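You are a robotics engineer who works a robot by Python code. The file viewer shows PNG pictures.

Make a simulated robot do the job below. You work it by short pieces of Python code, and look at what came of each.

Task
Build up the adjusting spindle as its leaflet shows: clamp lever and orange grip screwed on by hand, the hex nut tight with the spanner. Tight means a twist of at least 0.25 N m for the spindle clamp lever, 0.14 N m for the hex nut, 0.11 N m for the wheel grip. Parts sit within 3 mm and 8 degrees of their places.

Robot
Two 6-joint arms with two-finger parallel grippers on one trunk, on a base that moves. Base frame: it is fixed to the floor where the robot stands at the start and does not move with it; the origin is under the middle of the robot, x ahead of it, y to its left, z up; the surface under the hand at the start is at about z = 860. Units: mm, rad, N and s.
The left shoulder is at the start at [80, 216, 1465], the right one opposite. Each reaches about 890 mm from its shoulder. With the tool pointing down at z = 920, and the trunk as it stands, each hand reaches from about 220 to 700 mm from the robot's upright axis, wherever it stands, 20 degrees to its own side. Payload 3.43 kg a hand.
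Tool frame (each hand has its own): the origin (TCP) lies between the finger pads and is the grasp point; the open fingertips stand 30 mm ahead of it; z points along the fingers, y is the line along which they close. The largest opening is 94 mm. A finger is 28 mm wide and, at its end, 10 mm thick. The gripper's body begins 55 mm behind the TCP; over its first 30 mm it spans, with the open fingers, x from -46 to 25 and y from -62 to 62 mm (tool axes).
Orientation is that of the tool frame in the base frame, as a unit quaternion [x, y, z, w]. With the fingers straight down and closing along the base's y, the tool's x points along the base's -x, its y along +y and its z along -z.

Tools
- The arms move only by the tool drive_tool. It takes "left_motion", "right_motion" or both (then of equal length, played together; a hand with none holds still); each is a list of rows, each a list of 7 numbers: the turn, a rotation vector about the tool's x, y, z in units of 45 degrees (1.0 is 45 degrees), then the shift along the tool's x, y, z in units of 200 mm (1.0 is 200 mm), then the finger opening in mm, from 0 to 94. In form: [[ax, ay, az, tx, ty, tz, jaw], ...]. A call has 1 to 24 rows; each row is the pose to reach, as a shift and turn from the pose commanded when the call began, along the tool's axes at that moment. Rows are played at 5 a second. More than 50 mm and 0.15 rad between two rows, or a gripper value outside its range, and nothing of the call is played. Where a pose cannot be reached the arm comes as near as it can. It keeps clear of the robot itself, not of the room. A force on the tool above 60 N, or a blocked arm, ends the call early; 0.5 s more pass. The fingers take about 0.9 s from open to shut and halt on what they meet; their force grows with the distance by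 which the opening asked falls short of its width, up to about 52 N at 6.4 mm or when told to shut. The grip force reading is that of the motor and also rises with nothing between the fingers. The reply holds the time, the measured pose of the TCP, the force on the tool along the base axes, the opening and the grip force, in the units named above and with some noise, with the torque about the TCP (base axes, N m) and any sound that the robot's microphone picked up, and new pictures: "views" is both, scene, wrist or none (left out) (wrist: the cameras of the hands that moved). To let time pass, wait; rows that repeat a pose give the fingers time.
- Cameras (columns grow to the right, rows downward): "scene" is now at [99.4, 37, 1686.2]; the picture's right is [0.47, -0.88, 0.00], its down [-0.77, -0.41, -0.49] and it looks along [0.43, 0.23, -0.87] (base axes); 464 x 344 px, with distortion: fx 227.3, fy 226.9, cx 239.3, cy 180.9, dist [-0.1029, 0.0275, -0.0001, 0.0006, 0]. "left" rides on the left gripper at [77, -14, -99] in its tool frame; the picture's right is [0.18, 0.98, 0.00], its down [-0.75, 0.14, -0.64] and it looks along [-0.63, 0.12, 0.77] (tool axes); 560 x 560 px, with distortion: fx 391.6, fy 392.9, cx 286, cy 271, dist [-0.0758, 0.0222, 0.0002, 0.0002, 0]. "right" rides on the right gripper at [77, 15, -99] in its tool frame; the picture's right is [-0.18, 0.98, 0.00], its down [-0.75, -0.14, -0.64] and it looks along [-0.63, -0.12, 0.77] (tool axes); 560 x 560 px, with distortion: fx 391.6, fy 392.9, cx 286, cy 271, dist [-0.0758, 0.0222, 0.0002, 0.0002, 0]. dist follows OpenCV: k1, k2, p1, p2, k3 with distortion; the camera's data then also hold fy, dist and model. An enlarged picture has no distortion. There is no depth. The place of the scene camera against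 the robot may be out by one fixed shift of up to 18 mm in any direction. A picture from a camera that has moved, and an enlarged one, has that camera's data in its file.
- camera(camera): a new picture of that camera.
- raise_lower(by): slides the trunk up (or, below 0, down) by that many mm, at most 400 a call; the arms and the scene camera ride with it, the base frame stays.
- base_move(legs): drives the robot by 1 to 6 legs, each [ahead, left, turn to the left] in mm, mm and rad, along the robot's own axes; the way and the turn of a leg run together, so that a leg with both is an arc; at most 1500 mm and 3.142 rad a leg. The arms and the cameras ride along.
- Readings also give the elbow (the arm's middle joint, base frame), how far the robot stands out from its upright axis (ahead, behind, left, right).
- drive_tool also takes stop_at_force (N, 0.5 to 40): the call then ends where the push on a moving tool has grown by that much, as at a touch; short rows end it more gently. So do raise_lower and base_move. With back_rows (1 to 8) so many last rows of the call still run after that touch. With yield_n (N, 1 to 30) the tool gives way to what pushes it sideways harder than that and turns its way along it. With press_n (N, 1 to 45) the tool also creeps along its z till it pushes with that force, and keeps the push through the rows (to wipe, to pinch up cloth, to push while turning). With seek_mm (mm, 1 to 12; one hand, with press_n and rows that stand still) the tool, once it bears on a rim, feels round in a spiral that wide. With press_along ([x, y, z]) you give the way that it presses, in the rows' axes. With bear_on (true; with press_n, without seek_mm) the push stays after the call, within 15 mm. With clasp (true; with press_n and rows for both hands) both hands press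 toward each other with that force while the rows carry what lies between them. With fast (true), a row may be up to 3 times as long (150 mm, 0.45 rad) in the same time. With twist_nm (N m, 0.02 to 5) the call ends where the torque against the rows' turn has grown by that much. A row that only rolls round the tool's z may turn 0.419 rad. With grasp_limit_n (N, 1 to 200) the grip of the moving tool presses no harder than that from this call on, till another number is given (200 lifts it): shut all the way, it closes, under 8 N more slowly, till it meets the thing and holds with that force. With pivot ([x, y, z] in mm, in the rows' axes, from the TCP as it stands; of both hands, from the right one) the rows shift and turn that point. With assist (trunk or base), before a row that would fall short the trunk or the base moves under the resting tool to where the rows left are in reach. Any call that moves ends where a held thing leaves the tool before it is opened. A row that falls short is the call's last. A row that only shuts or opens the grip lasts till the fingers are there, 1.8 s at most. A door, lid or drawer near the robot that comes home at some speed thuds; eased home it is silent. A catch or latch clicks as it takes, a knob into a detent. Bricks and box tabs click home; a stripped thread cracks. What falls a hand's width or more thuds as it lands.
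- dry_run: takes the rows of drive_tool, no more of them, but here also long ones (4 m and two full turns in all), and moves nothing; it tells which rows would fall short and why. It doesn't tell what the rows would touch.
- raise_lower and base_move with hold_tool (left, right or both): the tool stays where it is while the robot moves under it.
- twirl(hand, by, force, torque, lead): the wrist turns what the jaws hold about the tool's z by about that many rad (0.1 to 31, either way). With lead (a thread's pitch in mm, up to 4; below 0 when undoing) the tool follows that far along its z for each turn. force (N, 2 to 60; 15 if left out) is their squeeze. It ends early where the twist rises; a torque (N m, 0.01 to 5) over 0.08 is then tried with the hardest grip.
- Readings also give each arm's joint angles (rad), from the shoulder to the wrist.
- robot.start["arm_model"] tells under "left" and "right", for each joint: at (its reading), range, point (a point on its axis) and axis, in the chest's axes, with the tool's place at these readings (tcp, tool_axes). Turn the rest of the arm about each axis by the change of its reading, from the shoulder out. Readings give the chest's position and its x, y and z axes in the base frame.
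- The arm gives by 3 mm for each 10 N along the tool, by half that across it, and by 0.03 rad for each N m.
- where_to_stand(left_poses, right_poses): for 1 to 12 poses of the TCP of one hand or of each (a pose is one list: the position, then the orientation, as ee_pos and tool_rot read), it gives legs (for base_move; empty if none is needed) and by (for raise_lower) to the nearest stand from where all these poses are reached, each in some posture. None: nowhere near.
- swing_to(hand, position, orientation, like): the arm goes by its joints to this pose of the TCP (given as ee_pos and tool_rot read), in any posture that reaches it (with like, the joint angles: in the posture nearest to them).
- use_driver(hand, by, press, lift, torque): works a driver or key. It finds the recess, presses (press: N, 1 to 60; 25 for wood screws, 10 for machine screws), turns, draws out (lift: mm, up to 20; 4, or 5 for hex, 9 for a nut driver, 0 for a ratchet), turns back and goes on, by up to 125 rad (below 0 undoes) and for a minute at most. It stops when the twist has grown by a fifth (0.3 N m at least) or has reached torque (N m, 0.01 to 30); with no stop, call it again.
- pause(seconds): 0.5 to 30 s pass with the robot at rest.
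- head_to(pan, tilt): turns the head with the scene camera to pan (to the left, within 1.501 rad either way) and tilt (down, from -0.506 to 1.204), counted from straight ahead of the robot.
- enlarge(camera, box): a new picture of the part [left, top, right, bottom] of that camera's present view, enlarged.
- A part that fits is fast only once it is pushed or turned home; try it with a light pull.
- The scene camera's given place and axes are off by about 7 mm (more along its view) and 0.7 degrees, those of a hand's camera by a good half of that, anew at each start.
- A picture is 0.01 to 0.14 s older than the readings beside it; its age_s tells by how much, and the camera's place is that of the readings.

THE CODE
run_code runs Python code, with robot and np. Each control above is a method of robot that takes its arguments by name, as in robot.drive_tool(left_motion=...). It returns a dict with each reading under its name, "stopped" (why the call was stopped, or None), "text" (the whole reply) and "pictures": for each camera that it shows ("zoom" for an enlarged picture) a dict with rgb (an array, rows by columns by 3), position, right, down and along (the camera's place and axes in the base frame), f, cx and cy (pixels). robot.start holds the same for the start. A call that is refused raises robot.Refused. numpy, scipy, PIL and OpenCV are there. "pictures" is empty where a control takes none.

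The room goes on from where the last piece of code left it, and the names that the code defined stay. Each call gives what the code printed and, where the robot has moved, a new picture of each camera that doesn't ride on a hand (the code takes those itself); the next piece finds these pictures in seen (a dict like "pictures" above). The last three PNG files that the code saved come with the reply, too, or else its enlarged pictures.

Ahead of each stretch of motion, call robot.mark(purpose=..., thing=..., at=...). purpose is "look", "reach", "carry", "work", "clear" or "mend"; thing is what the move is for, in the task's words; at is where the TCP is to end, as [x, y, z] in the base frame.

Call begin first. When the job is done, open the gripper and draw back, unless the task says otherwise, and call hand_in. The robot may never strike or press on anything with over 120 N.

Request:
begin()

```text
The code runs in /workdir/runs/start0.
time_s: 0.0
left_ee_pos: [399.7, 373.4, 999.4]
left_tool_rot: [0.0, 1.0, 0.0, 0.0]
left_contact_force: [0.1, -1.0, -0.3]
left_moment: [0.0, -0.01, -0.01]
left_width: 94.1
left_grip_force: 0.0
left_joint angles: [0.461, 0.045, 0.0, 1.962, 0.0, -2.007, -0.461]
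left_elbow: [129.0, 239.3, 1104.1]
right_ee_pos: [387.3, -49.1, 1000.5]
right_tool_rot: [0.001, 1.0, 0.0, 0.0]
right_contact_force: [-0.2, 0.0, -0.6]
right_moment: [0.02, 0.03, -0.02]
right_width: 93.9
right_grip_force: 0.2
right_joint angles: [-0.496, 0.023, 0.0, 1.988, 0.002, -2.011, 0.497]
right_elbow: [120.7, -195.2, 1102.0]
trunk travel left (down, up): [-796.0, 44.0]
robot x, y, heading: [-0.3, -3.0, -0.006]
stands out: [452.0, 332.0, 437.0, 310.0]
chest position: [0.6, -0.3, 1464.1]
chest axes: [[1.0, 0.0, -0.0002], [0.0, 1.0, -0.0001], [0.0002, 0.0001, 1.0]]
head pan, tilt: [0.49, 1.063]
at 0 s; pictures: scene
```

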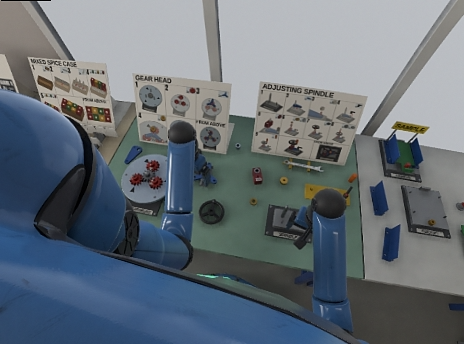

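```python
from PIL import Image
import json
print({k:(v if k not in('pictures','text') else None) for k,v in robot.start.items()})
def save(p,name):
    Image.fromarray(np.asarray(p['rgb']).astype('uint8')).save(name)
r=robot.enlarge(camera='scene',box=[245,75,375,175]); print(r['text']); p=r['pictures']['zoom']; print({k:v for k,v in p.items() if k!='rgb'}, p['rgb'].shape); save(p,'a.png')
r=robot.enlarge(camera='scene',box=[235,145,375,255]); save(r['pictures']['zoom'],'b.png')
r=robot.camera(camera='right'); save(r['pictures']['right'],'c.png')
```

```text
{'stopped': None, 'text': None, 'time_s': 0.0, 'left_ee_pos': [399.7, 373.4, 999.4], 'left_tool_rot': [0.0, 1.0, 0.0, 0.0], 'left_contact_force': [0.1, -1.0, -0.3], 'left_moment': [0.0, -0.01, -0.01], 'left_width': 94.1, 'left_grip_force': 0.0, 'left_joint angles': [0.461, 0.045, 0.0, 1.962, 0.0, -2.007, -0.461], 'left_elbow': [129.0, 239.3, 1104.1], 'right_ee_pos': [387.3, -49.1, 1000.5], 'right_tool_rot': [0.001, 1.0, 0.0, 0.0], 'right_contact_force': [-0.2, 0.0, -0.6], 'right_moment': [0.02, 0.03, -0.02], 'right_width': 93.9, 'right_grip_force': 0.2, 'right_joint angles': [-0.496, 0.023, 0.0, 1.988, 0.002, -2.011, 0.497], 'right_elbow': [120.7, -195.2, 1102.0], 'trunk travel left (down, up)': [-796.0, 44.0], 'robot x, y, heading': [-0.3, -3.0, -0.006], 'stands out': [452.0, 332.0, 437.0, 310.0], 'chest position': [0.6, -0.3, 1464.1], 'chest axes': [[1.0, 0.0, -0.0002], [0.0, 1.0, -0.0001], [0.0002, 0.0001, 1.0]], 'head pan, tilt': [0.49, 1.063], 'pictures': None, 'arm_model': {'left': {'at': [0.46112, 0.0459, 0.0, 1.96123, 0.0, -2.0073, -0.46112], 'range': [[-1.8675, 1.8675], [-1.15192, 2.16421], [0.0, 0.0], [0.03491, 2.56563], [-2.86234, 2.86234], [-2.00713, 2.00713], [-3.00197, 3.00197]], 'point': [[79.7, 215.5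, 102.1], [79.8, 215.5, 0.2], [84.3, 217.8, -108.4], [127.8, 239.4, -360.1], [224.3, 287.4, -350.7], [399.6, 374.5, -259.3], [399.6, 374.5, -329.3]], 'axis': [[-0.0002, -0.0001, 1.0], [0.445, -0.8955, 0.0], [0.0, 0.0, 0.0], [0.445, -0.8955, 0.0], [-0.8115, -0.4033, -0.4229], [0.445, -0.8955, 0.0], [-0.0001, -0.0001, 1.0]], 'slides': [False, False, False, False, False, False, False], 'tcp': [399.6, 374.5, -464.3], 'tool_axes': [[-1.0, -0.0001, -0.0001], [-0.0001, 1.0, 0.0001], [0.0001, 0.0001, -1.0]]}, 'right': {'at': [-0.49567, 0.02286, 0.0, 1.98863, 0.00105, -2.0101, 0.49777], 'range': [[-1.8675, 1.8675], [-1.15192, 2.16421], [0.0, 0.0], [0.03491, 2.56563], [-2.86234, 2.86234], [-2.00713, 2.00713], [-3.00197, 3.00197]], 'point': [[79.7, -215.7, 102.1], [79.8, -215.7, 0.2], [82.0, -214.5, -108.5], [119.6, -194.2, -361.3], [214.4, -142.9, -351.4], [386.2, -50.0, -259.2], [386.2, -49.9, -329.2]], 'axis': [[0.0002, 0.0001, -1.0], [0.4757, -0.8796, 0.0], [0.0, 0.0, 0.0], [0.4757, -0.8796, 0.0], [0.7955, 0.4302, 0.4268], [0.4761, -0.8794, -0.0009], [0.0011, 0.0016, -1.0]], 'slides': [False, False, False, False, False, False, False], 'tcp': [386.4, -49.7, -464.2], 'tool_axes': [[-1.0, 0.0015, -0.0011], [0.0015, 1.0, 0.0016], [0.0011, 0.0016, -1.0]]}}}
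3.28 times; it has an f, cx and cy of its own
{'position': array([  99.4,   37. , 1686.2]), 'right': array([ 0.471 , -0.8821,  0.    ]), 'down': array([-0.7712, -0.4118, -0.4855]), 'along': array([ 0.4282,  0.2287, -0.8742]), 'f': 744.9, 'cx': -12.2, 'cy': 367.3, 'age_s': 0.103} (348, 464, 3)
at 0 s; pictures: a.png, b.png, c.png
```

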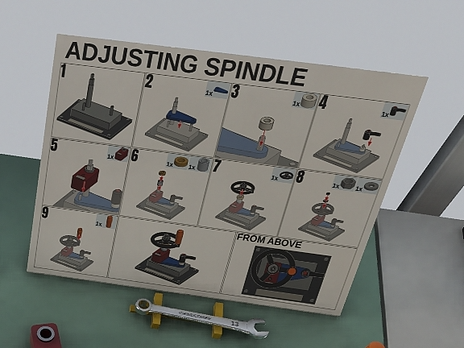

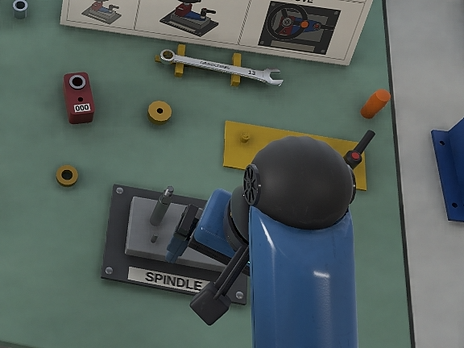

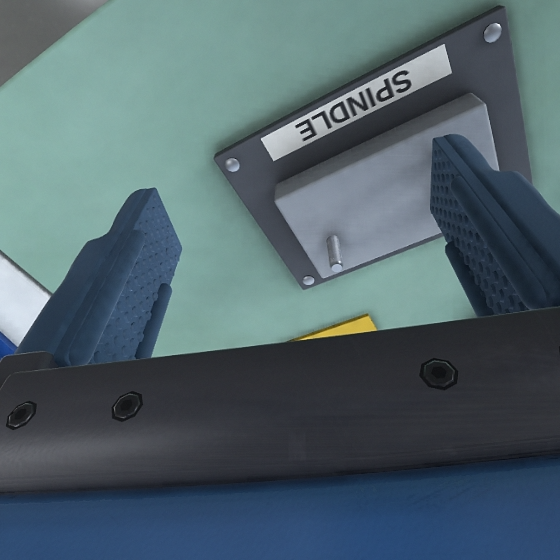

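```python
def zoom(box,name,cam='scene',up=2):
    r=robot.enlarge(camera=cam,box=box); p=r['pictures']['zoom']
    im=Image.fromarray(np.asarray(p['rgb']).astype('uint8'))
    if up!=1: im=im.resize((im.width*up,im.height*up),Image.LANCZOS)
    im.save(name); return p
zoom([255,85,315,130],'a.png');zoom([305,90,365,135],'b.png');zoom([250,112,310,157],'c.png')
```

```text
at 0 s; pictures: a.png, b.png, c.png
```

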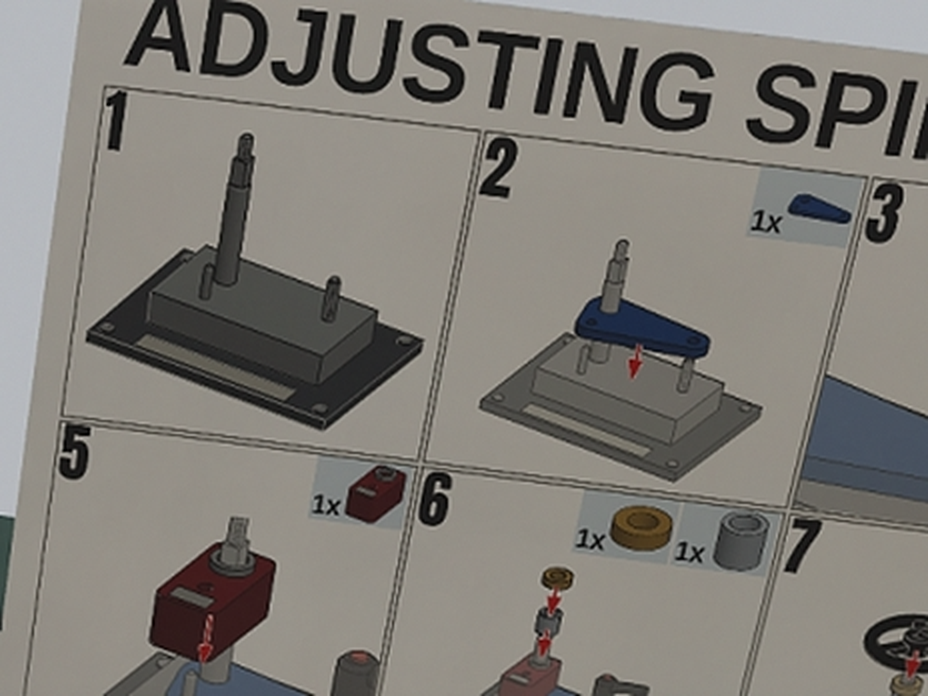

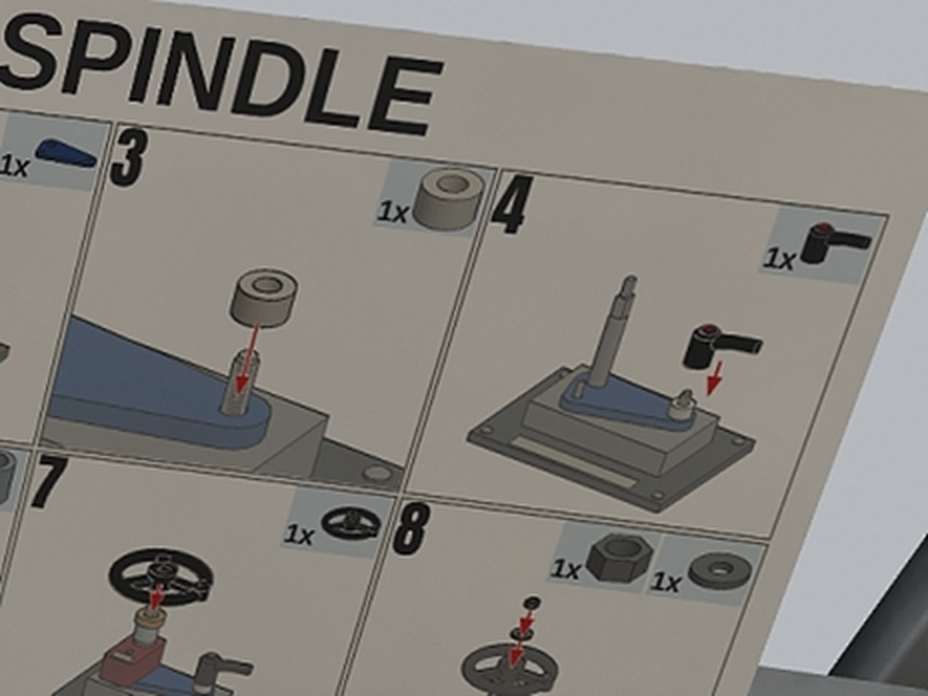

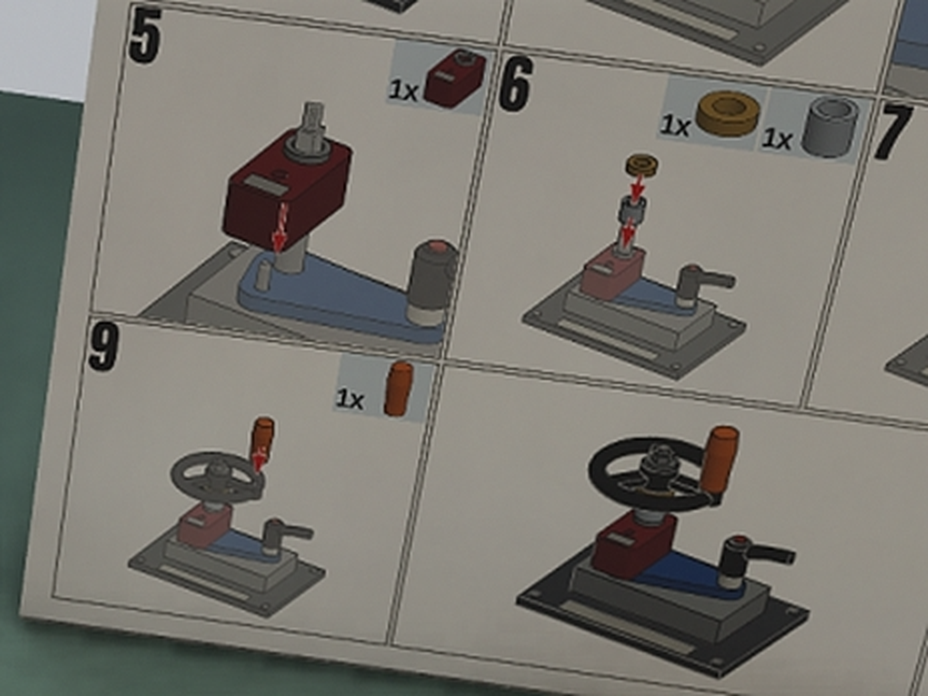

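```python
zoom([300,120,360,165],'a.png');zoom([100,130,240,235],'b.png');zoom([180,130,300,220],'c.png')
```

```text
at 0 s; pictures: a.png, b.png, c.png
```

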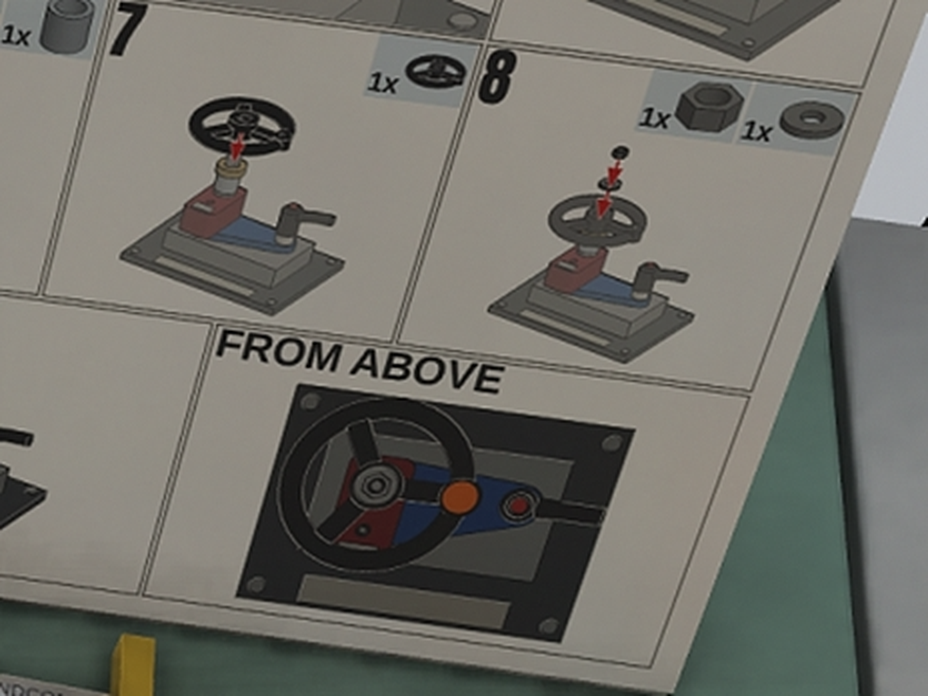

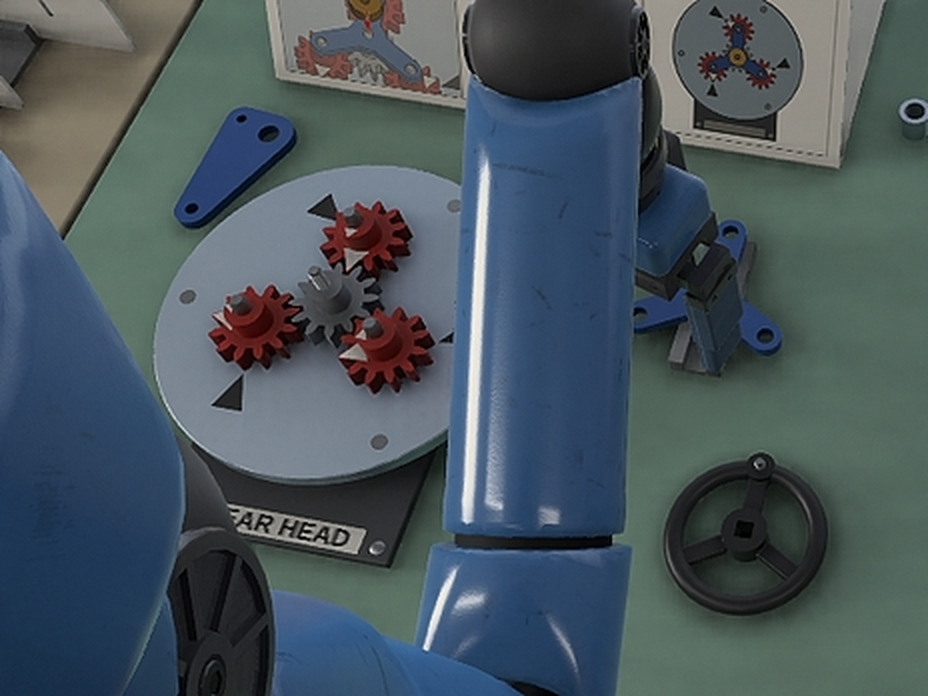

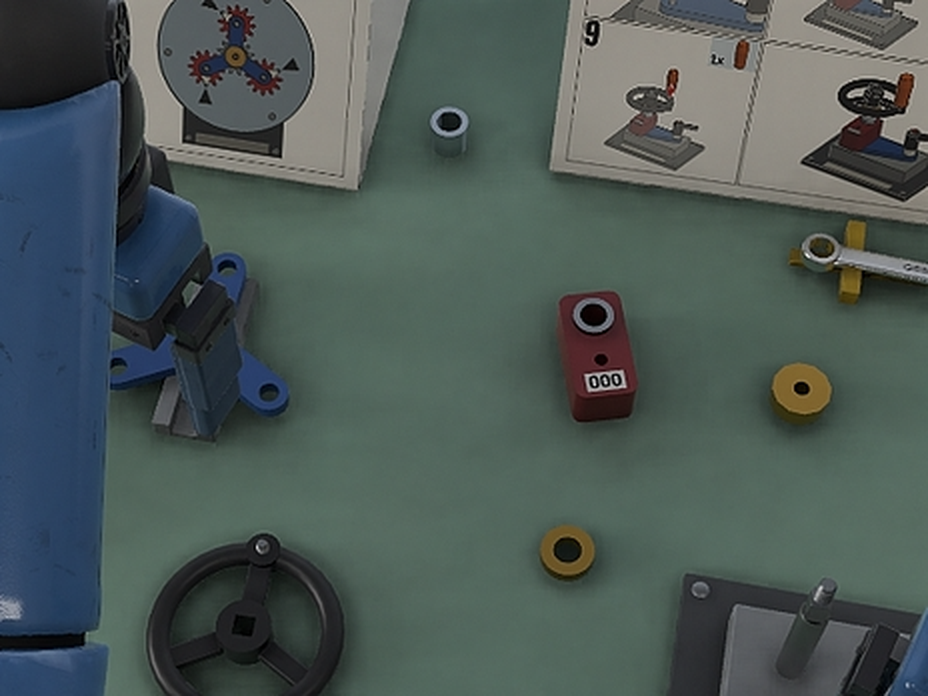

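```python
import cv2
from scipy.spatial.transform import Rotation as Rot
def ray(p,u,v):
    if 'dist' in p and p.get('dist') is not None:
        K=np.array([[p['f'],0,p['cx']],[0,p.get('fy',p['f']),p['cy']],[0,0,1.]])
        x,y=cv2.undistortPoints(np.array([[[u,v]]],float),K,np.array(p['dist'],float))[0,0]
    else:
        x=(u-p['cx'])/p['f']; y=(v-p['cy'])/p['f']
    d=np.array(p['right'])*x+np.array(p['down'])*y+np.array(p['along'])
    return np.array(p['position'],float),d/np.linalg.norm(d)
def hit(p,u,v,z,up=1):
    if up!=1: u=(u+.5)/up-.5; v=(v+.5)/up-.5
    o,d=ray(p,u,v); return o+d*(z-o[2])/d[2]
def proj(p,X,up=1):
    X=np.atleast_2d(np.array(X,float))-p['position']
    c=np.stack([X@p['right'],X@p['down'],X@p['along']],1)
    if 'dist' in p and p.get('dist') is not None:
        K=np.array([[p['f'],0,p['cx']],[0,p.get('fy',p['f']),p['cy']],[0,0,1.]])
        uv=cv2.projectPoints(c,np.zeros(3),np.zeros(3),K,np.array(p['dist'],float))[0][:,0]
    else:
        uv=c[:,:2]/c[:,2:]*p['f']+[p['cx'],p['cy']]
    return (uv+.5)*up-.5
r=robot.camera(camera='left'); pl=r['pictures']['left']; save(pl,'a.png'); print({k:v for k,v in pl.items() if k!='rgb'})
r=robot.camera(camera='scene'); ps=r['pictures']['scene'];print({k:v for k,v in ps.items() if k!='rgb'})
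Image.fromarray(ps['rgb']).resize((464*3,344*3),Image.LANCZOS).save('b.png')
zoom([295,160,375,220],'c.png')
for n,uv in dict(plate=(133,154),wheel=(211,212),sleeve=(238,148),counter=(257,177),ring=(253,202),ring2=(283,181),spindle=(282,218),grip=(351,180),lever=(345,197),span=(302,168)).items(): print(n,hit(ps,*uv,860).round())
```

```text
{'position': array([ 323.4,  359.8, 1098.9]), 'right': array([-1.844e-01,  9.829e-01, -5.000e-04]), 'down': array([0.7532, 0.1416, 0.6425]), 'along': array([ 0.6315,  0.118 , -0.7663]), 'f': 391.6, 'cx': 286.0, 'cy': 271.0, 'fy': 392.9, 'dist': array([-0.0758,  0.0222,  0.0002,  0.0002,  0.    ]), 'model': 'radial', 'age_s': 0.094}
{'position': array([  99.4,   37. , 1686.2]), 'right': array([ 0.471 , -0.8821,  0.    ]), 'down': array([-0.7712, -0.4118, -0.4855]), 'along': array([ 0.4282,  0.2287, -0.8742]), 'f': 227.3, 'cx': 239.3, 'cy': 180.9, 'fy': 226.9, 'dist': array([-1.029e-01,  2.750e-02, -1.000e-04,  6.000e-04,  0.000e+00]), 'model': 'radial', 'age_s': 0.103}
plate [399. 748. 860.]
wheel [331. 285. 860.]
sleeve [652. 339. 860.]
counter [556. 196. 860.]
ring [445. 160. 860.]
ring2 [590.  92. 860.]
spindle [437.  32. 860.]
grip [ 732. -165.  860.]
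lever [ 641. -163.  860.]
span [688.  44. 860.]
at 0 s; pictures: a.png, b.png, c.png
```

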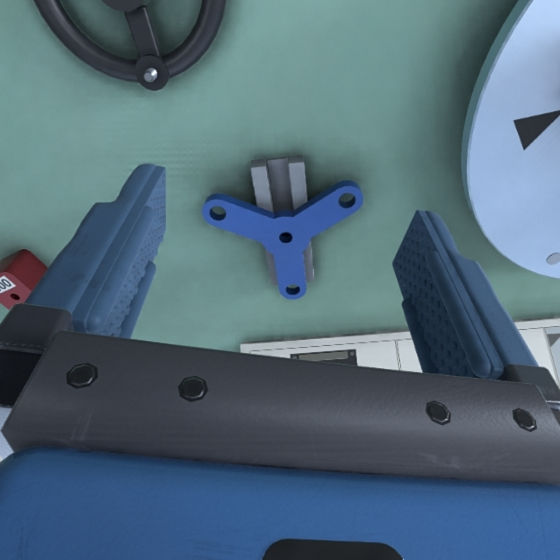

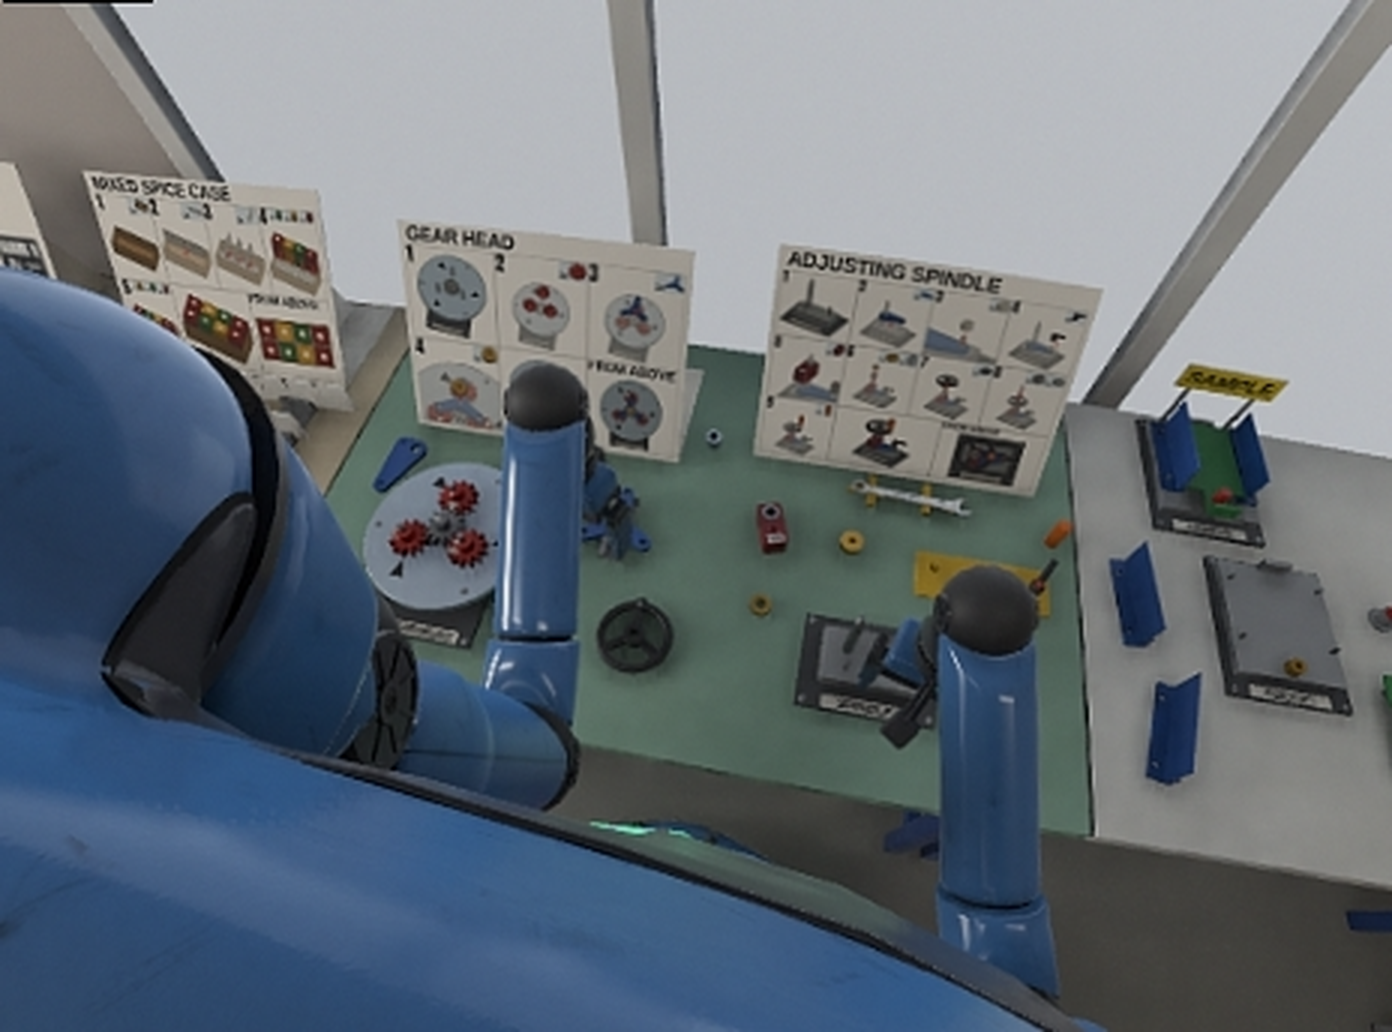

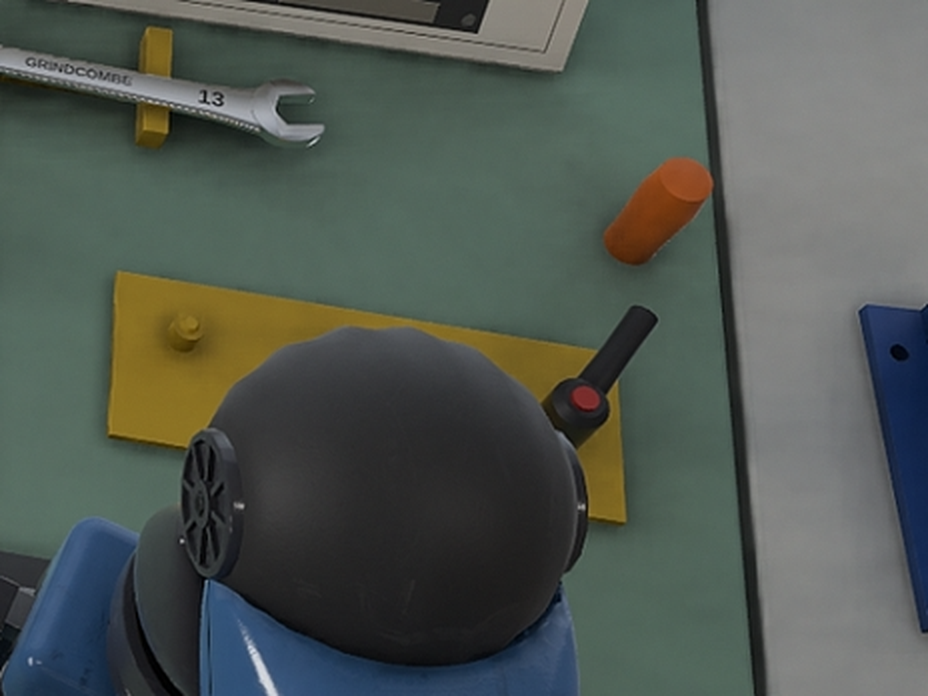

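```python
for uv in [(600,748),(1090,835),(1068,410),(690,345),(755,455),(1033,495),(680,461),(417,424),(325,495)]: print(uv,hit(ps,*uv,860,3).round())
z1=zoom([258,195,318,240],'a.png');z2=zoom([115,138,155,168],'b.png');z3=zoom([190,195,232,227],'c.png')
pr0=robot.camera(camera='right')['pictures']['right']
```

```text
(600, 748) [189. 247. 860.]
(1090, 835) [ 365. -310.  860.]
(1068, 410) [ 986. -126.  860.]
(690, 345) [817. 475. 860.]
(755, 455) [664. 277. 860.]
(1033, 495) [ 795. -117.  860.]
(680, 461) [601. 371. 860.]
(417, 424) [471. 775. 860.]
(325, 495) [300. 813. 860.]
at 0 s; pictures: a.png, b.png, c.png
```

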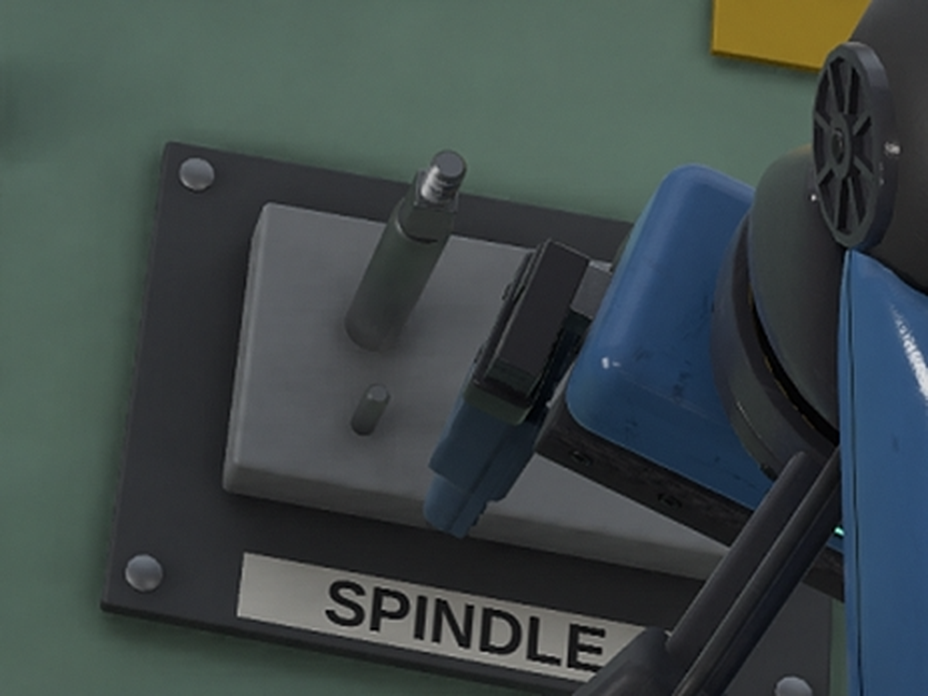

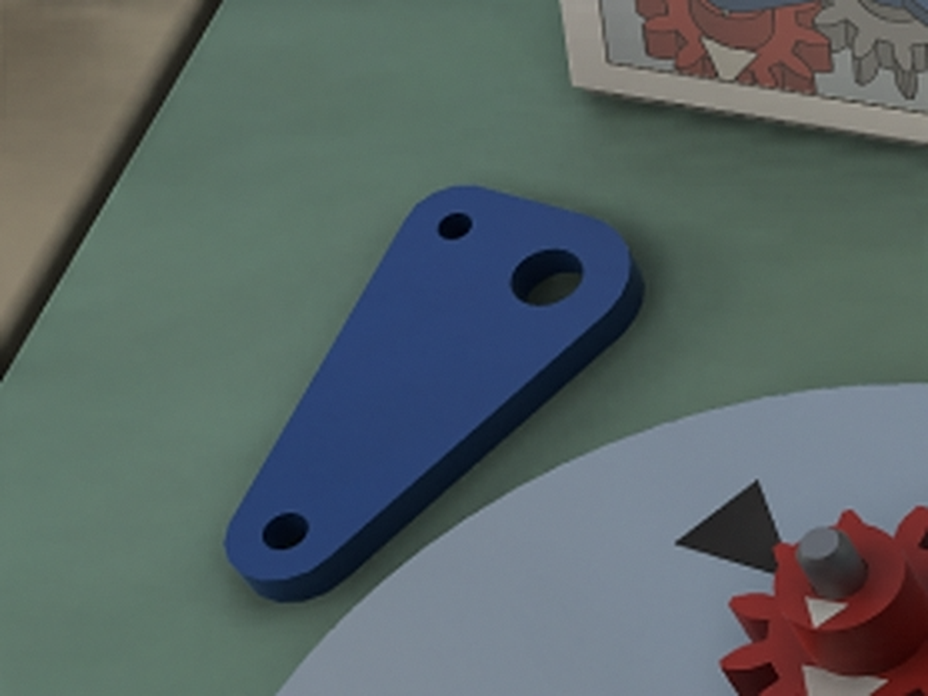

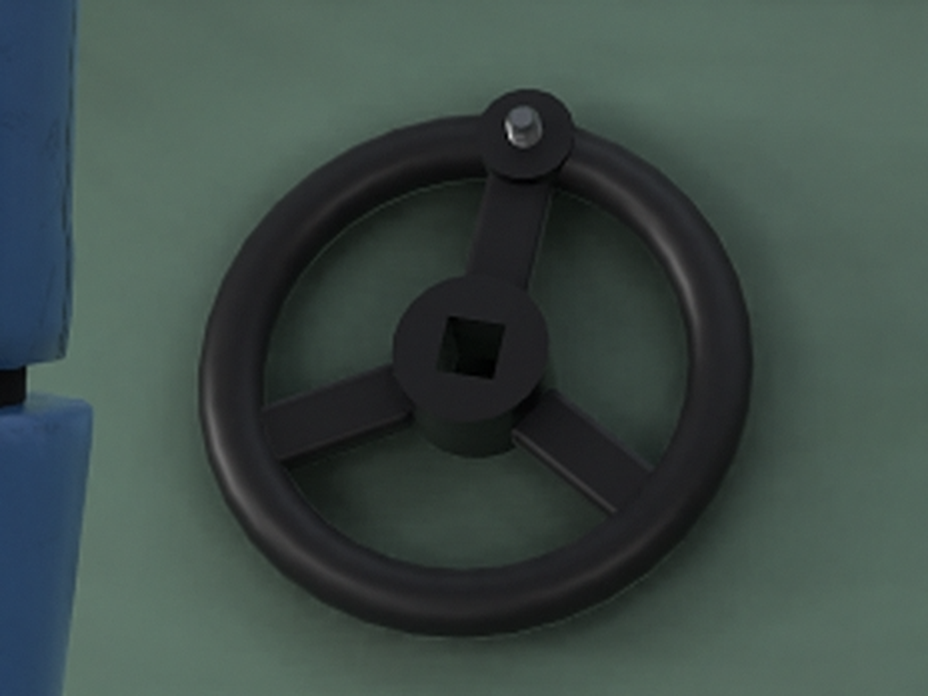

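```python
def un(u,v,up): return ((u+.5)/up-.5,(v+.5)/up-.5)
def tri(obs):
    A=np.zeros((3,3));b=np.zeros(3);R=[]
    for p,u,v,up in obs:
        o,d=ray(p,*un(u,v,up)); M=np.eye(3)-np.outer(d,d);A+=M;b+=M@o;R.append((o,M))
    X=np.linalg.solve(A,b); return X,[round(float(np.linalg.norm(M@(X-o))),2) for o,M in R]
np.set_printoptions(precision=2,suppress=True,linewidth=160)
print(tri([(z1,143,572,2),(pr0,492,32,1)]));print(tri([(z1,793,692,2),(pr0,232,164,1)]))
print('block corner',tri([(z1,230,457,2),(pr0,486,105,1)]))
print('wheel stud',tri([(z3,524,120,2),(pl,150,77,1)]))
for n,uv,z in [('bolt fl',(197,174),868),('bolt nl',(143,572),868),('bolt nr',(793,692),868),('sp base',(375,322),888),('pin base',(364,423),888),('blk fl',(265,203),888),('blk nl',(230,457),888)]: print(n,hit(z1,*uv,z,2))
for z in (960,970,980,990,1000): print(z,hit(z1,449,165,z,2))
for z in (905,910,915,920): print(z,hit(z1,377,394,z,2))
print('stud',hit(pr0,333,240,888),[hit(pr0,337,267,z) for z in (910,915,920)])
for n,uv in [('big',(547,277)),('pin',(455,226)),('stud',(285,531))]: print(n,hit(z2,*uv,868,2))
AM=robot.start['arm_model']
def fk(h,q):
    m=AM[h]; T=np.eye(4); pts=[]
    for i in range(7):
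        a=np.array(m['axis'][i]); p=np.array(m['point'][i]); pts.append(T[:3,:3]@p+T[:3,3])
        if np.linalg.norm(a)<.5: continue
        R=Rot.from_rotvec(a/np.linalg.norm(a)*(q[i]-m['at'][i])).as_matrix(); M=np.eye(4);M[:3,:3]=R;M[:3,3]=p-R@p; T=T@M
    return T[:3,:3]@np.array(m['tcp'])+T[:3,3], T[:3,:3]@np.array(m['tool_axes']).T, pts
from scipy.optimize import least_squares
def Rd(yaw): return Rot.from_euler('z',yaw).as_matrix()@np.diag([-1.,1,-1])
def ik(h,P,R,chest=(0.6,-0.3,1464.1),hd=0,q0=None):
    m=AM[h]; Rc=Rot.from_euler('z',hd).as_matrix(); P=Rc.T@(np.array(P)-chest); R=Rc.T@R; idx=[0,1,3,4,5,6]
    q=np.array(m['at'] if q0 is None else q0,float)
    def f(x):
        q[idx]=x; p,r,_=fk(h,q); return np.r_[(p-P)/100,Rot.from_matrix(r@R.T).as_rotvec()]
    s=least_squares(f,q[idx].copy()); q[idx]=s.x
    rg=np.array(m['range']); mar=np.minimum(q-rg[:,0],rg[:,1]-q)[idx]
    return q.copy(),round(float(np.linalg.norm(s.fun))*100,1),round(float(mar.min()),3)
for cz in (1508,1464,1400,1350,1300):
  print(cz,ik('left',[399,748,880],Rd(1.0),(0,0,cz)),ik('left',[437,32,1030],Rd(0),(0,0,cz)),ik('right',[437,32,1030],Rd(0),(0,0,cz)))
```

```text
(array([354.07,  58.3 , 884.95]), [2.93, 2.93])
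(array([411.61, -91.65, 852.62]), [3.27, 3.27])
block corner (array([381.31,  50.36, 907.15]), [2.44, 2.44])
wheel stud (array([381.14, 297.65, 871.68]), [7.58, 7.58])
bolt fl [457.68  89.3  868.  ]
bolt nl [356.4   58.06 868.  ]
bolt nr [403.03 -90.98 868.  ]
sp base [433.74  33.32 888.  ]
pin base [408.65  25.65 888.  ]
blk fl [449.79  69.8  888.  ]
blk nl [385.59  50.81 888.  ]
960 [446.6   33.43 960.  ]
970 [441.82  33.48 970.  ]
980 [437.04  33.53 980.  ]
990 [432.25  33.58 990.  ]
1000 [ 427.47   33.63 1000.  ]
905 [410.14  25.96 905.  ]
910 [408.15  26.03 910.  ]
915 [406.16  26.1  915.  ]
920 [404.17  26.17 920.  ]
stud [463.49 -30.95 888.  ] [array([468.41, -31.05, 910.  ]), array([464.23, -31.12, 915.  ]), array([460.04, -31.18, 920.  ])]
big [427.49 735.55 868.  ]
pin [428.73 761.31 868.  ]
stud [353.25 739.82 868.  ]
1508 (array([ 1.03,  0.81,  0.  ,  0.22, -0.  , -0.74, -0.03]), 38.1, 0.183) (array([-0.47,  0.15,  0.  ,  1.78,  0.  , -1.94,  0.47]), 0.0, 0.07) (array([-0.61,  0.24,  0.  ,  1.67,  0.  , -1.91,  0.61]), 0.0, 0.1)
1464 (array([ 1.03,  0.89,  0.  ,  0.22, -0.  , -0.92, -0.03]), 22.8, 0.183) (array([-0.47,  0.19,  0.  ,  1.88,  0.  , -2.07,  0.47]), 0.0, -0.063) (array([-0.61,  0.28,  0.  ,  1.76,  0.  , -2.04,  0.61]), 0.0, -0.029)
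1400 (array([ 1.03,  0.99,  0.  ,  0.22, -0.  , -1.16, -0.03]), 5.9, 0.183) (array([-0.47,  0.27,  0.  ,  1.99,  0.  , -2.26,  0.47]), 0.0, -0.254) (array([-0.61,  0.35,  0.  ,  1.87,  0.  , -2.22,  0.61]), 0.0, -0.213)
1350 (array([ 1.03,  0.91,  0.  ,  0.54, -0.  , -1.46, -0.03]), 0.0, 0.508) (array([-0.47,  0.36,  0.  ,  2.05,  0.  , -2.41,  0.47]), 0.0, -0.401) (array([-0.61,  0.43,  0.  ,  1.93,  0.  , -2.36,  0.61]), 0.0, -0.351)
1300 (array([ 1.03,  0.87,  0.  ,  0.78, -0.  , -1.65, -0.03]), 0.0, 0.353) (array([-0.47,  0.46,  0.  ,  2.09,  0.  , -2.55,  0.47]), 0.0, -0.544) (array([-0.61,  0.52,  0.  ,  1.97,  0.  , -2.49,  0.61]), 0.0, -0.484)
at 0 s; pictures: none, as the robot has not moved
```

```python
CAM={}
def toolpose_from_reading(r,h): return np.array(r[h+'_ee_pos']),Rot.from_quat(r[h+'_tool_rot']).as_matrix()
fl1=zoom([80,150,200,270],'a.png','left');fl2=zoom([370,195,490,315],'b.png','left')
print(fl1['rgb'].shape,{k:v for k,v in fl1.items() if k!='rgb'},{k:v for k,v in fl2.items() if k!='rgb'})
P,R=toolpose_from_reading(robot.start,'left')
for y,p in ((-47,fl1),(47,fl2)):
    print(proj(p,[P+R@np.array([x,y,z]) for x,z in ((14,30),(0,30),(-14,30),(14,0),(0,0),(-14,0))],2))
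r=robot.camera(camera='left'); print(r.keys()); print(r['text'])
# leaflet lean
n=np.array([np.cos(.306),np.sin(.306),0]); t=np.array([-np.sin(.306),np.cos(.306),0])
for b,tp in (((417,424),(398,220)),((680,461),(695,252)),((755,455),(780,245)),((1033,495),(1102,289))):
    B=hit(ps,*b,860,3); o,d=ray(ps,*un(*tp,3)); X=o+d*((B-o)@t)/(d@t); print(B,X,(X-B)@n)
```

```text
(560, 560, 3) {'position': array([ 323.4,  359.8, 1098.9]), 'right': array([-0.18,  0.98, -0.  ]), 'down': array([0.75, 0.14, 0.64]), 'along': array([ 0.63,  0.12, -0.77]), 'f': 1750.1, 'cx': 945.9, 'cy': 559.1, 'age_s': 0.094} {'position': array([ 323.4,  359.8, 1098.9]), 'right': array([-0.18,  0.98, -0.  ]), 'down': array([0.75, 0.14, 0.64]), 'along': array([ 0.63,  0.12, -0.77]), 'f': 1763.6, 'cx': -379.6, 'cy': 353.6, 'age_s': 0.094}
[[ 741.86   52.58]
 [ 749.77  375.52]
 [ 756.76  660.97]
 [ 504.51  437.34]
 [ 531.34  793.66]
 [ 554.51 1101.26]]
[[ 406.48   37.29]
 [ 280.92  316.26]
 [ 168.95  565.05]
 [ 624.29  465.63]
 [ 462.16  764.57]
 [ 320.45 1025.86]]
dict_keys(['stopped', 'text', 'taken', 'pictures'])
taken
[470.55 775.09 860.  ] [ 624.88  823.85 1112.86] 161.8452300341982
[601.29 370.73 860.  ] [ 742.43  415.32 1117.  ] 148.01899913538952
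[663.77 277.16 860.  ] [ 776.58  312.8  1141.5 ] 118.30217517570465
[ 795.04 -116.93  860.  ] [ 942.54  -70.33 1112.94] 154.6878171638572
at 0 s; pictures: a.png, b.png
```

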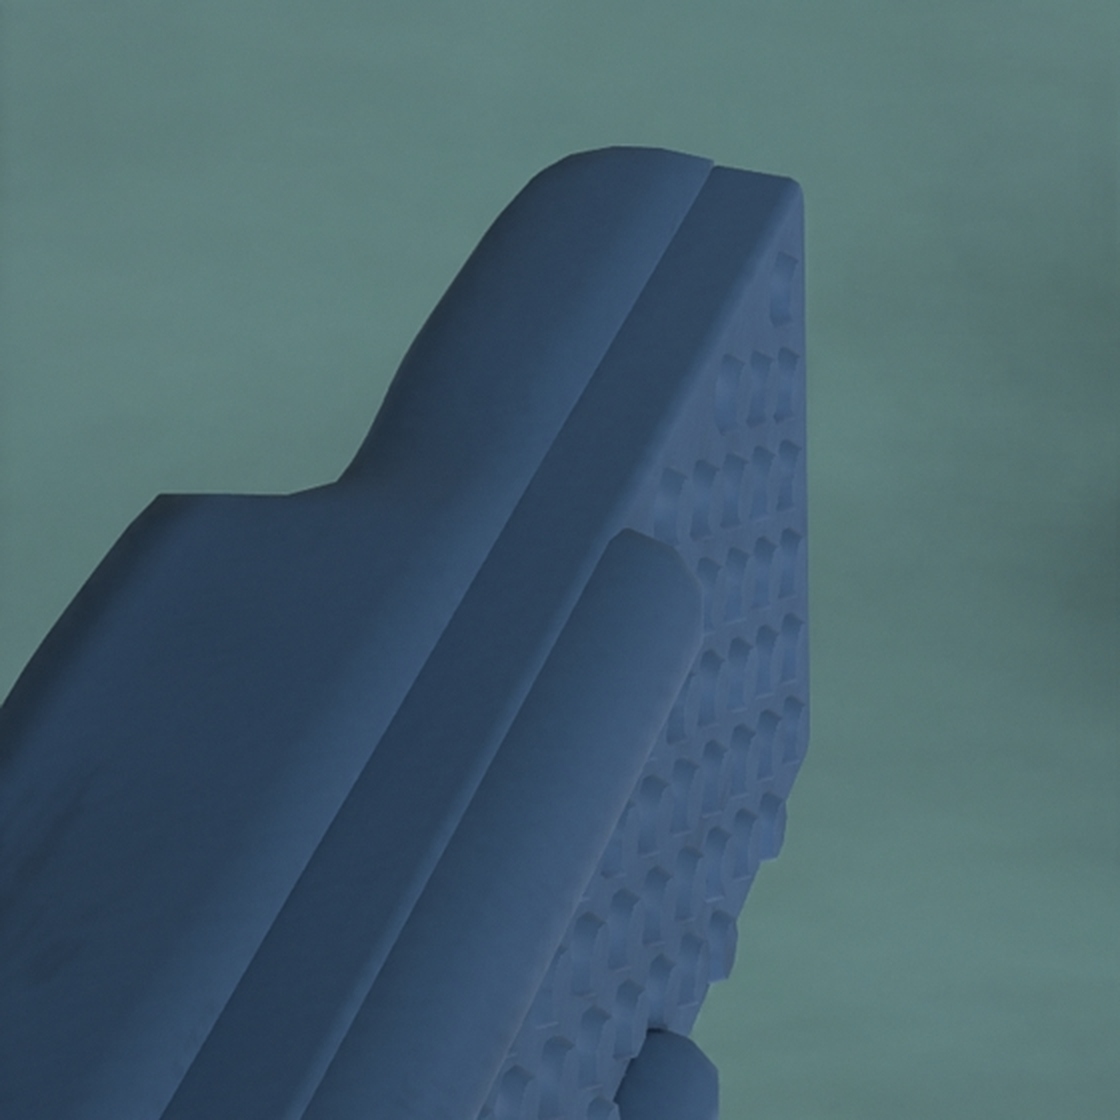

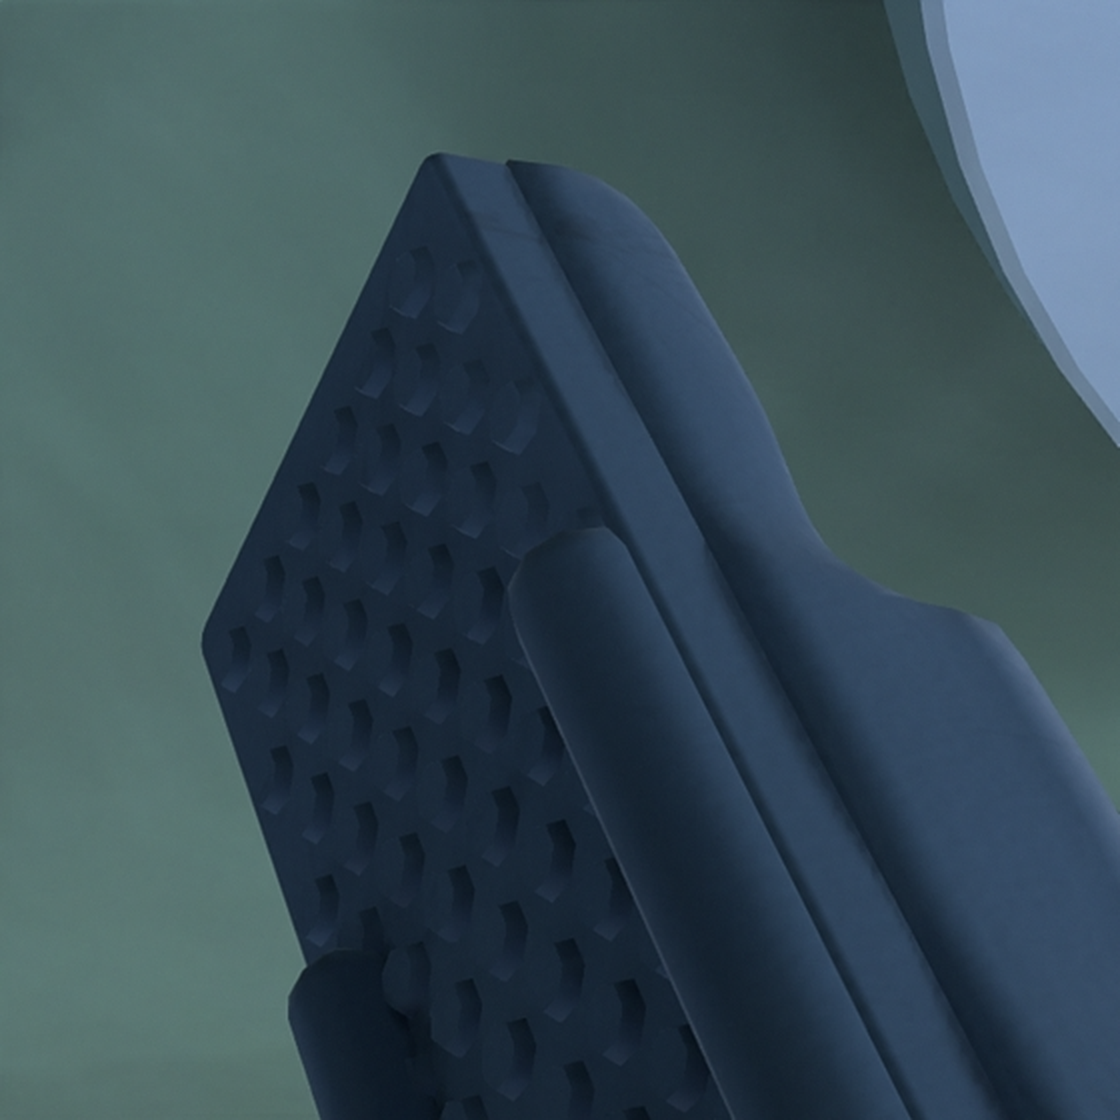

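```python
fr1=zoom([90,170,210,290],'a.png','right');fr2=zoom([405,120,525,240],'b.png','right')
sr0=zoom([200,0,540,340],'c.png','right')
```

```text
at 0 s; pictures: a.png, b.png, c.png
```

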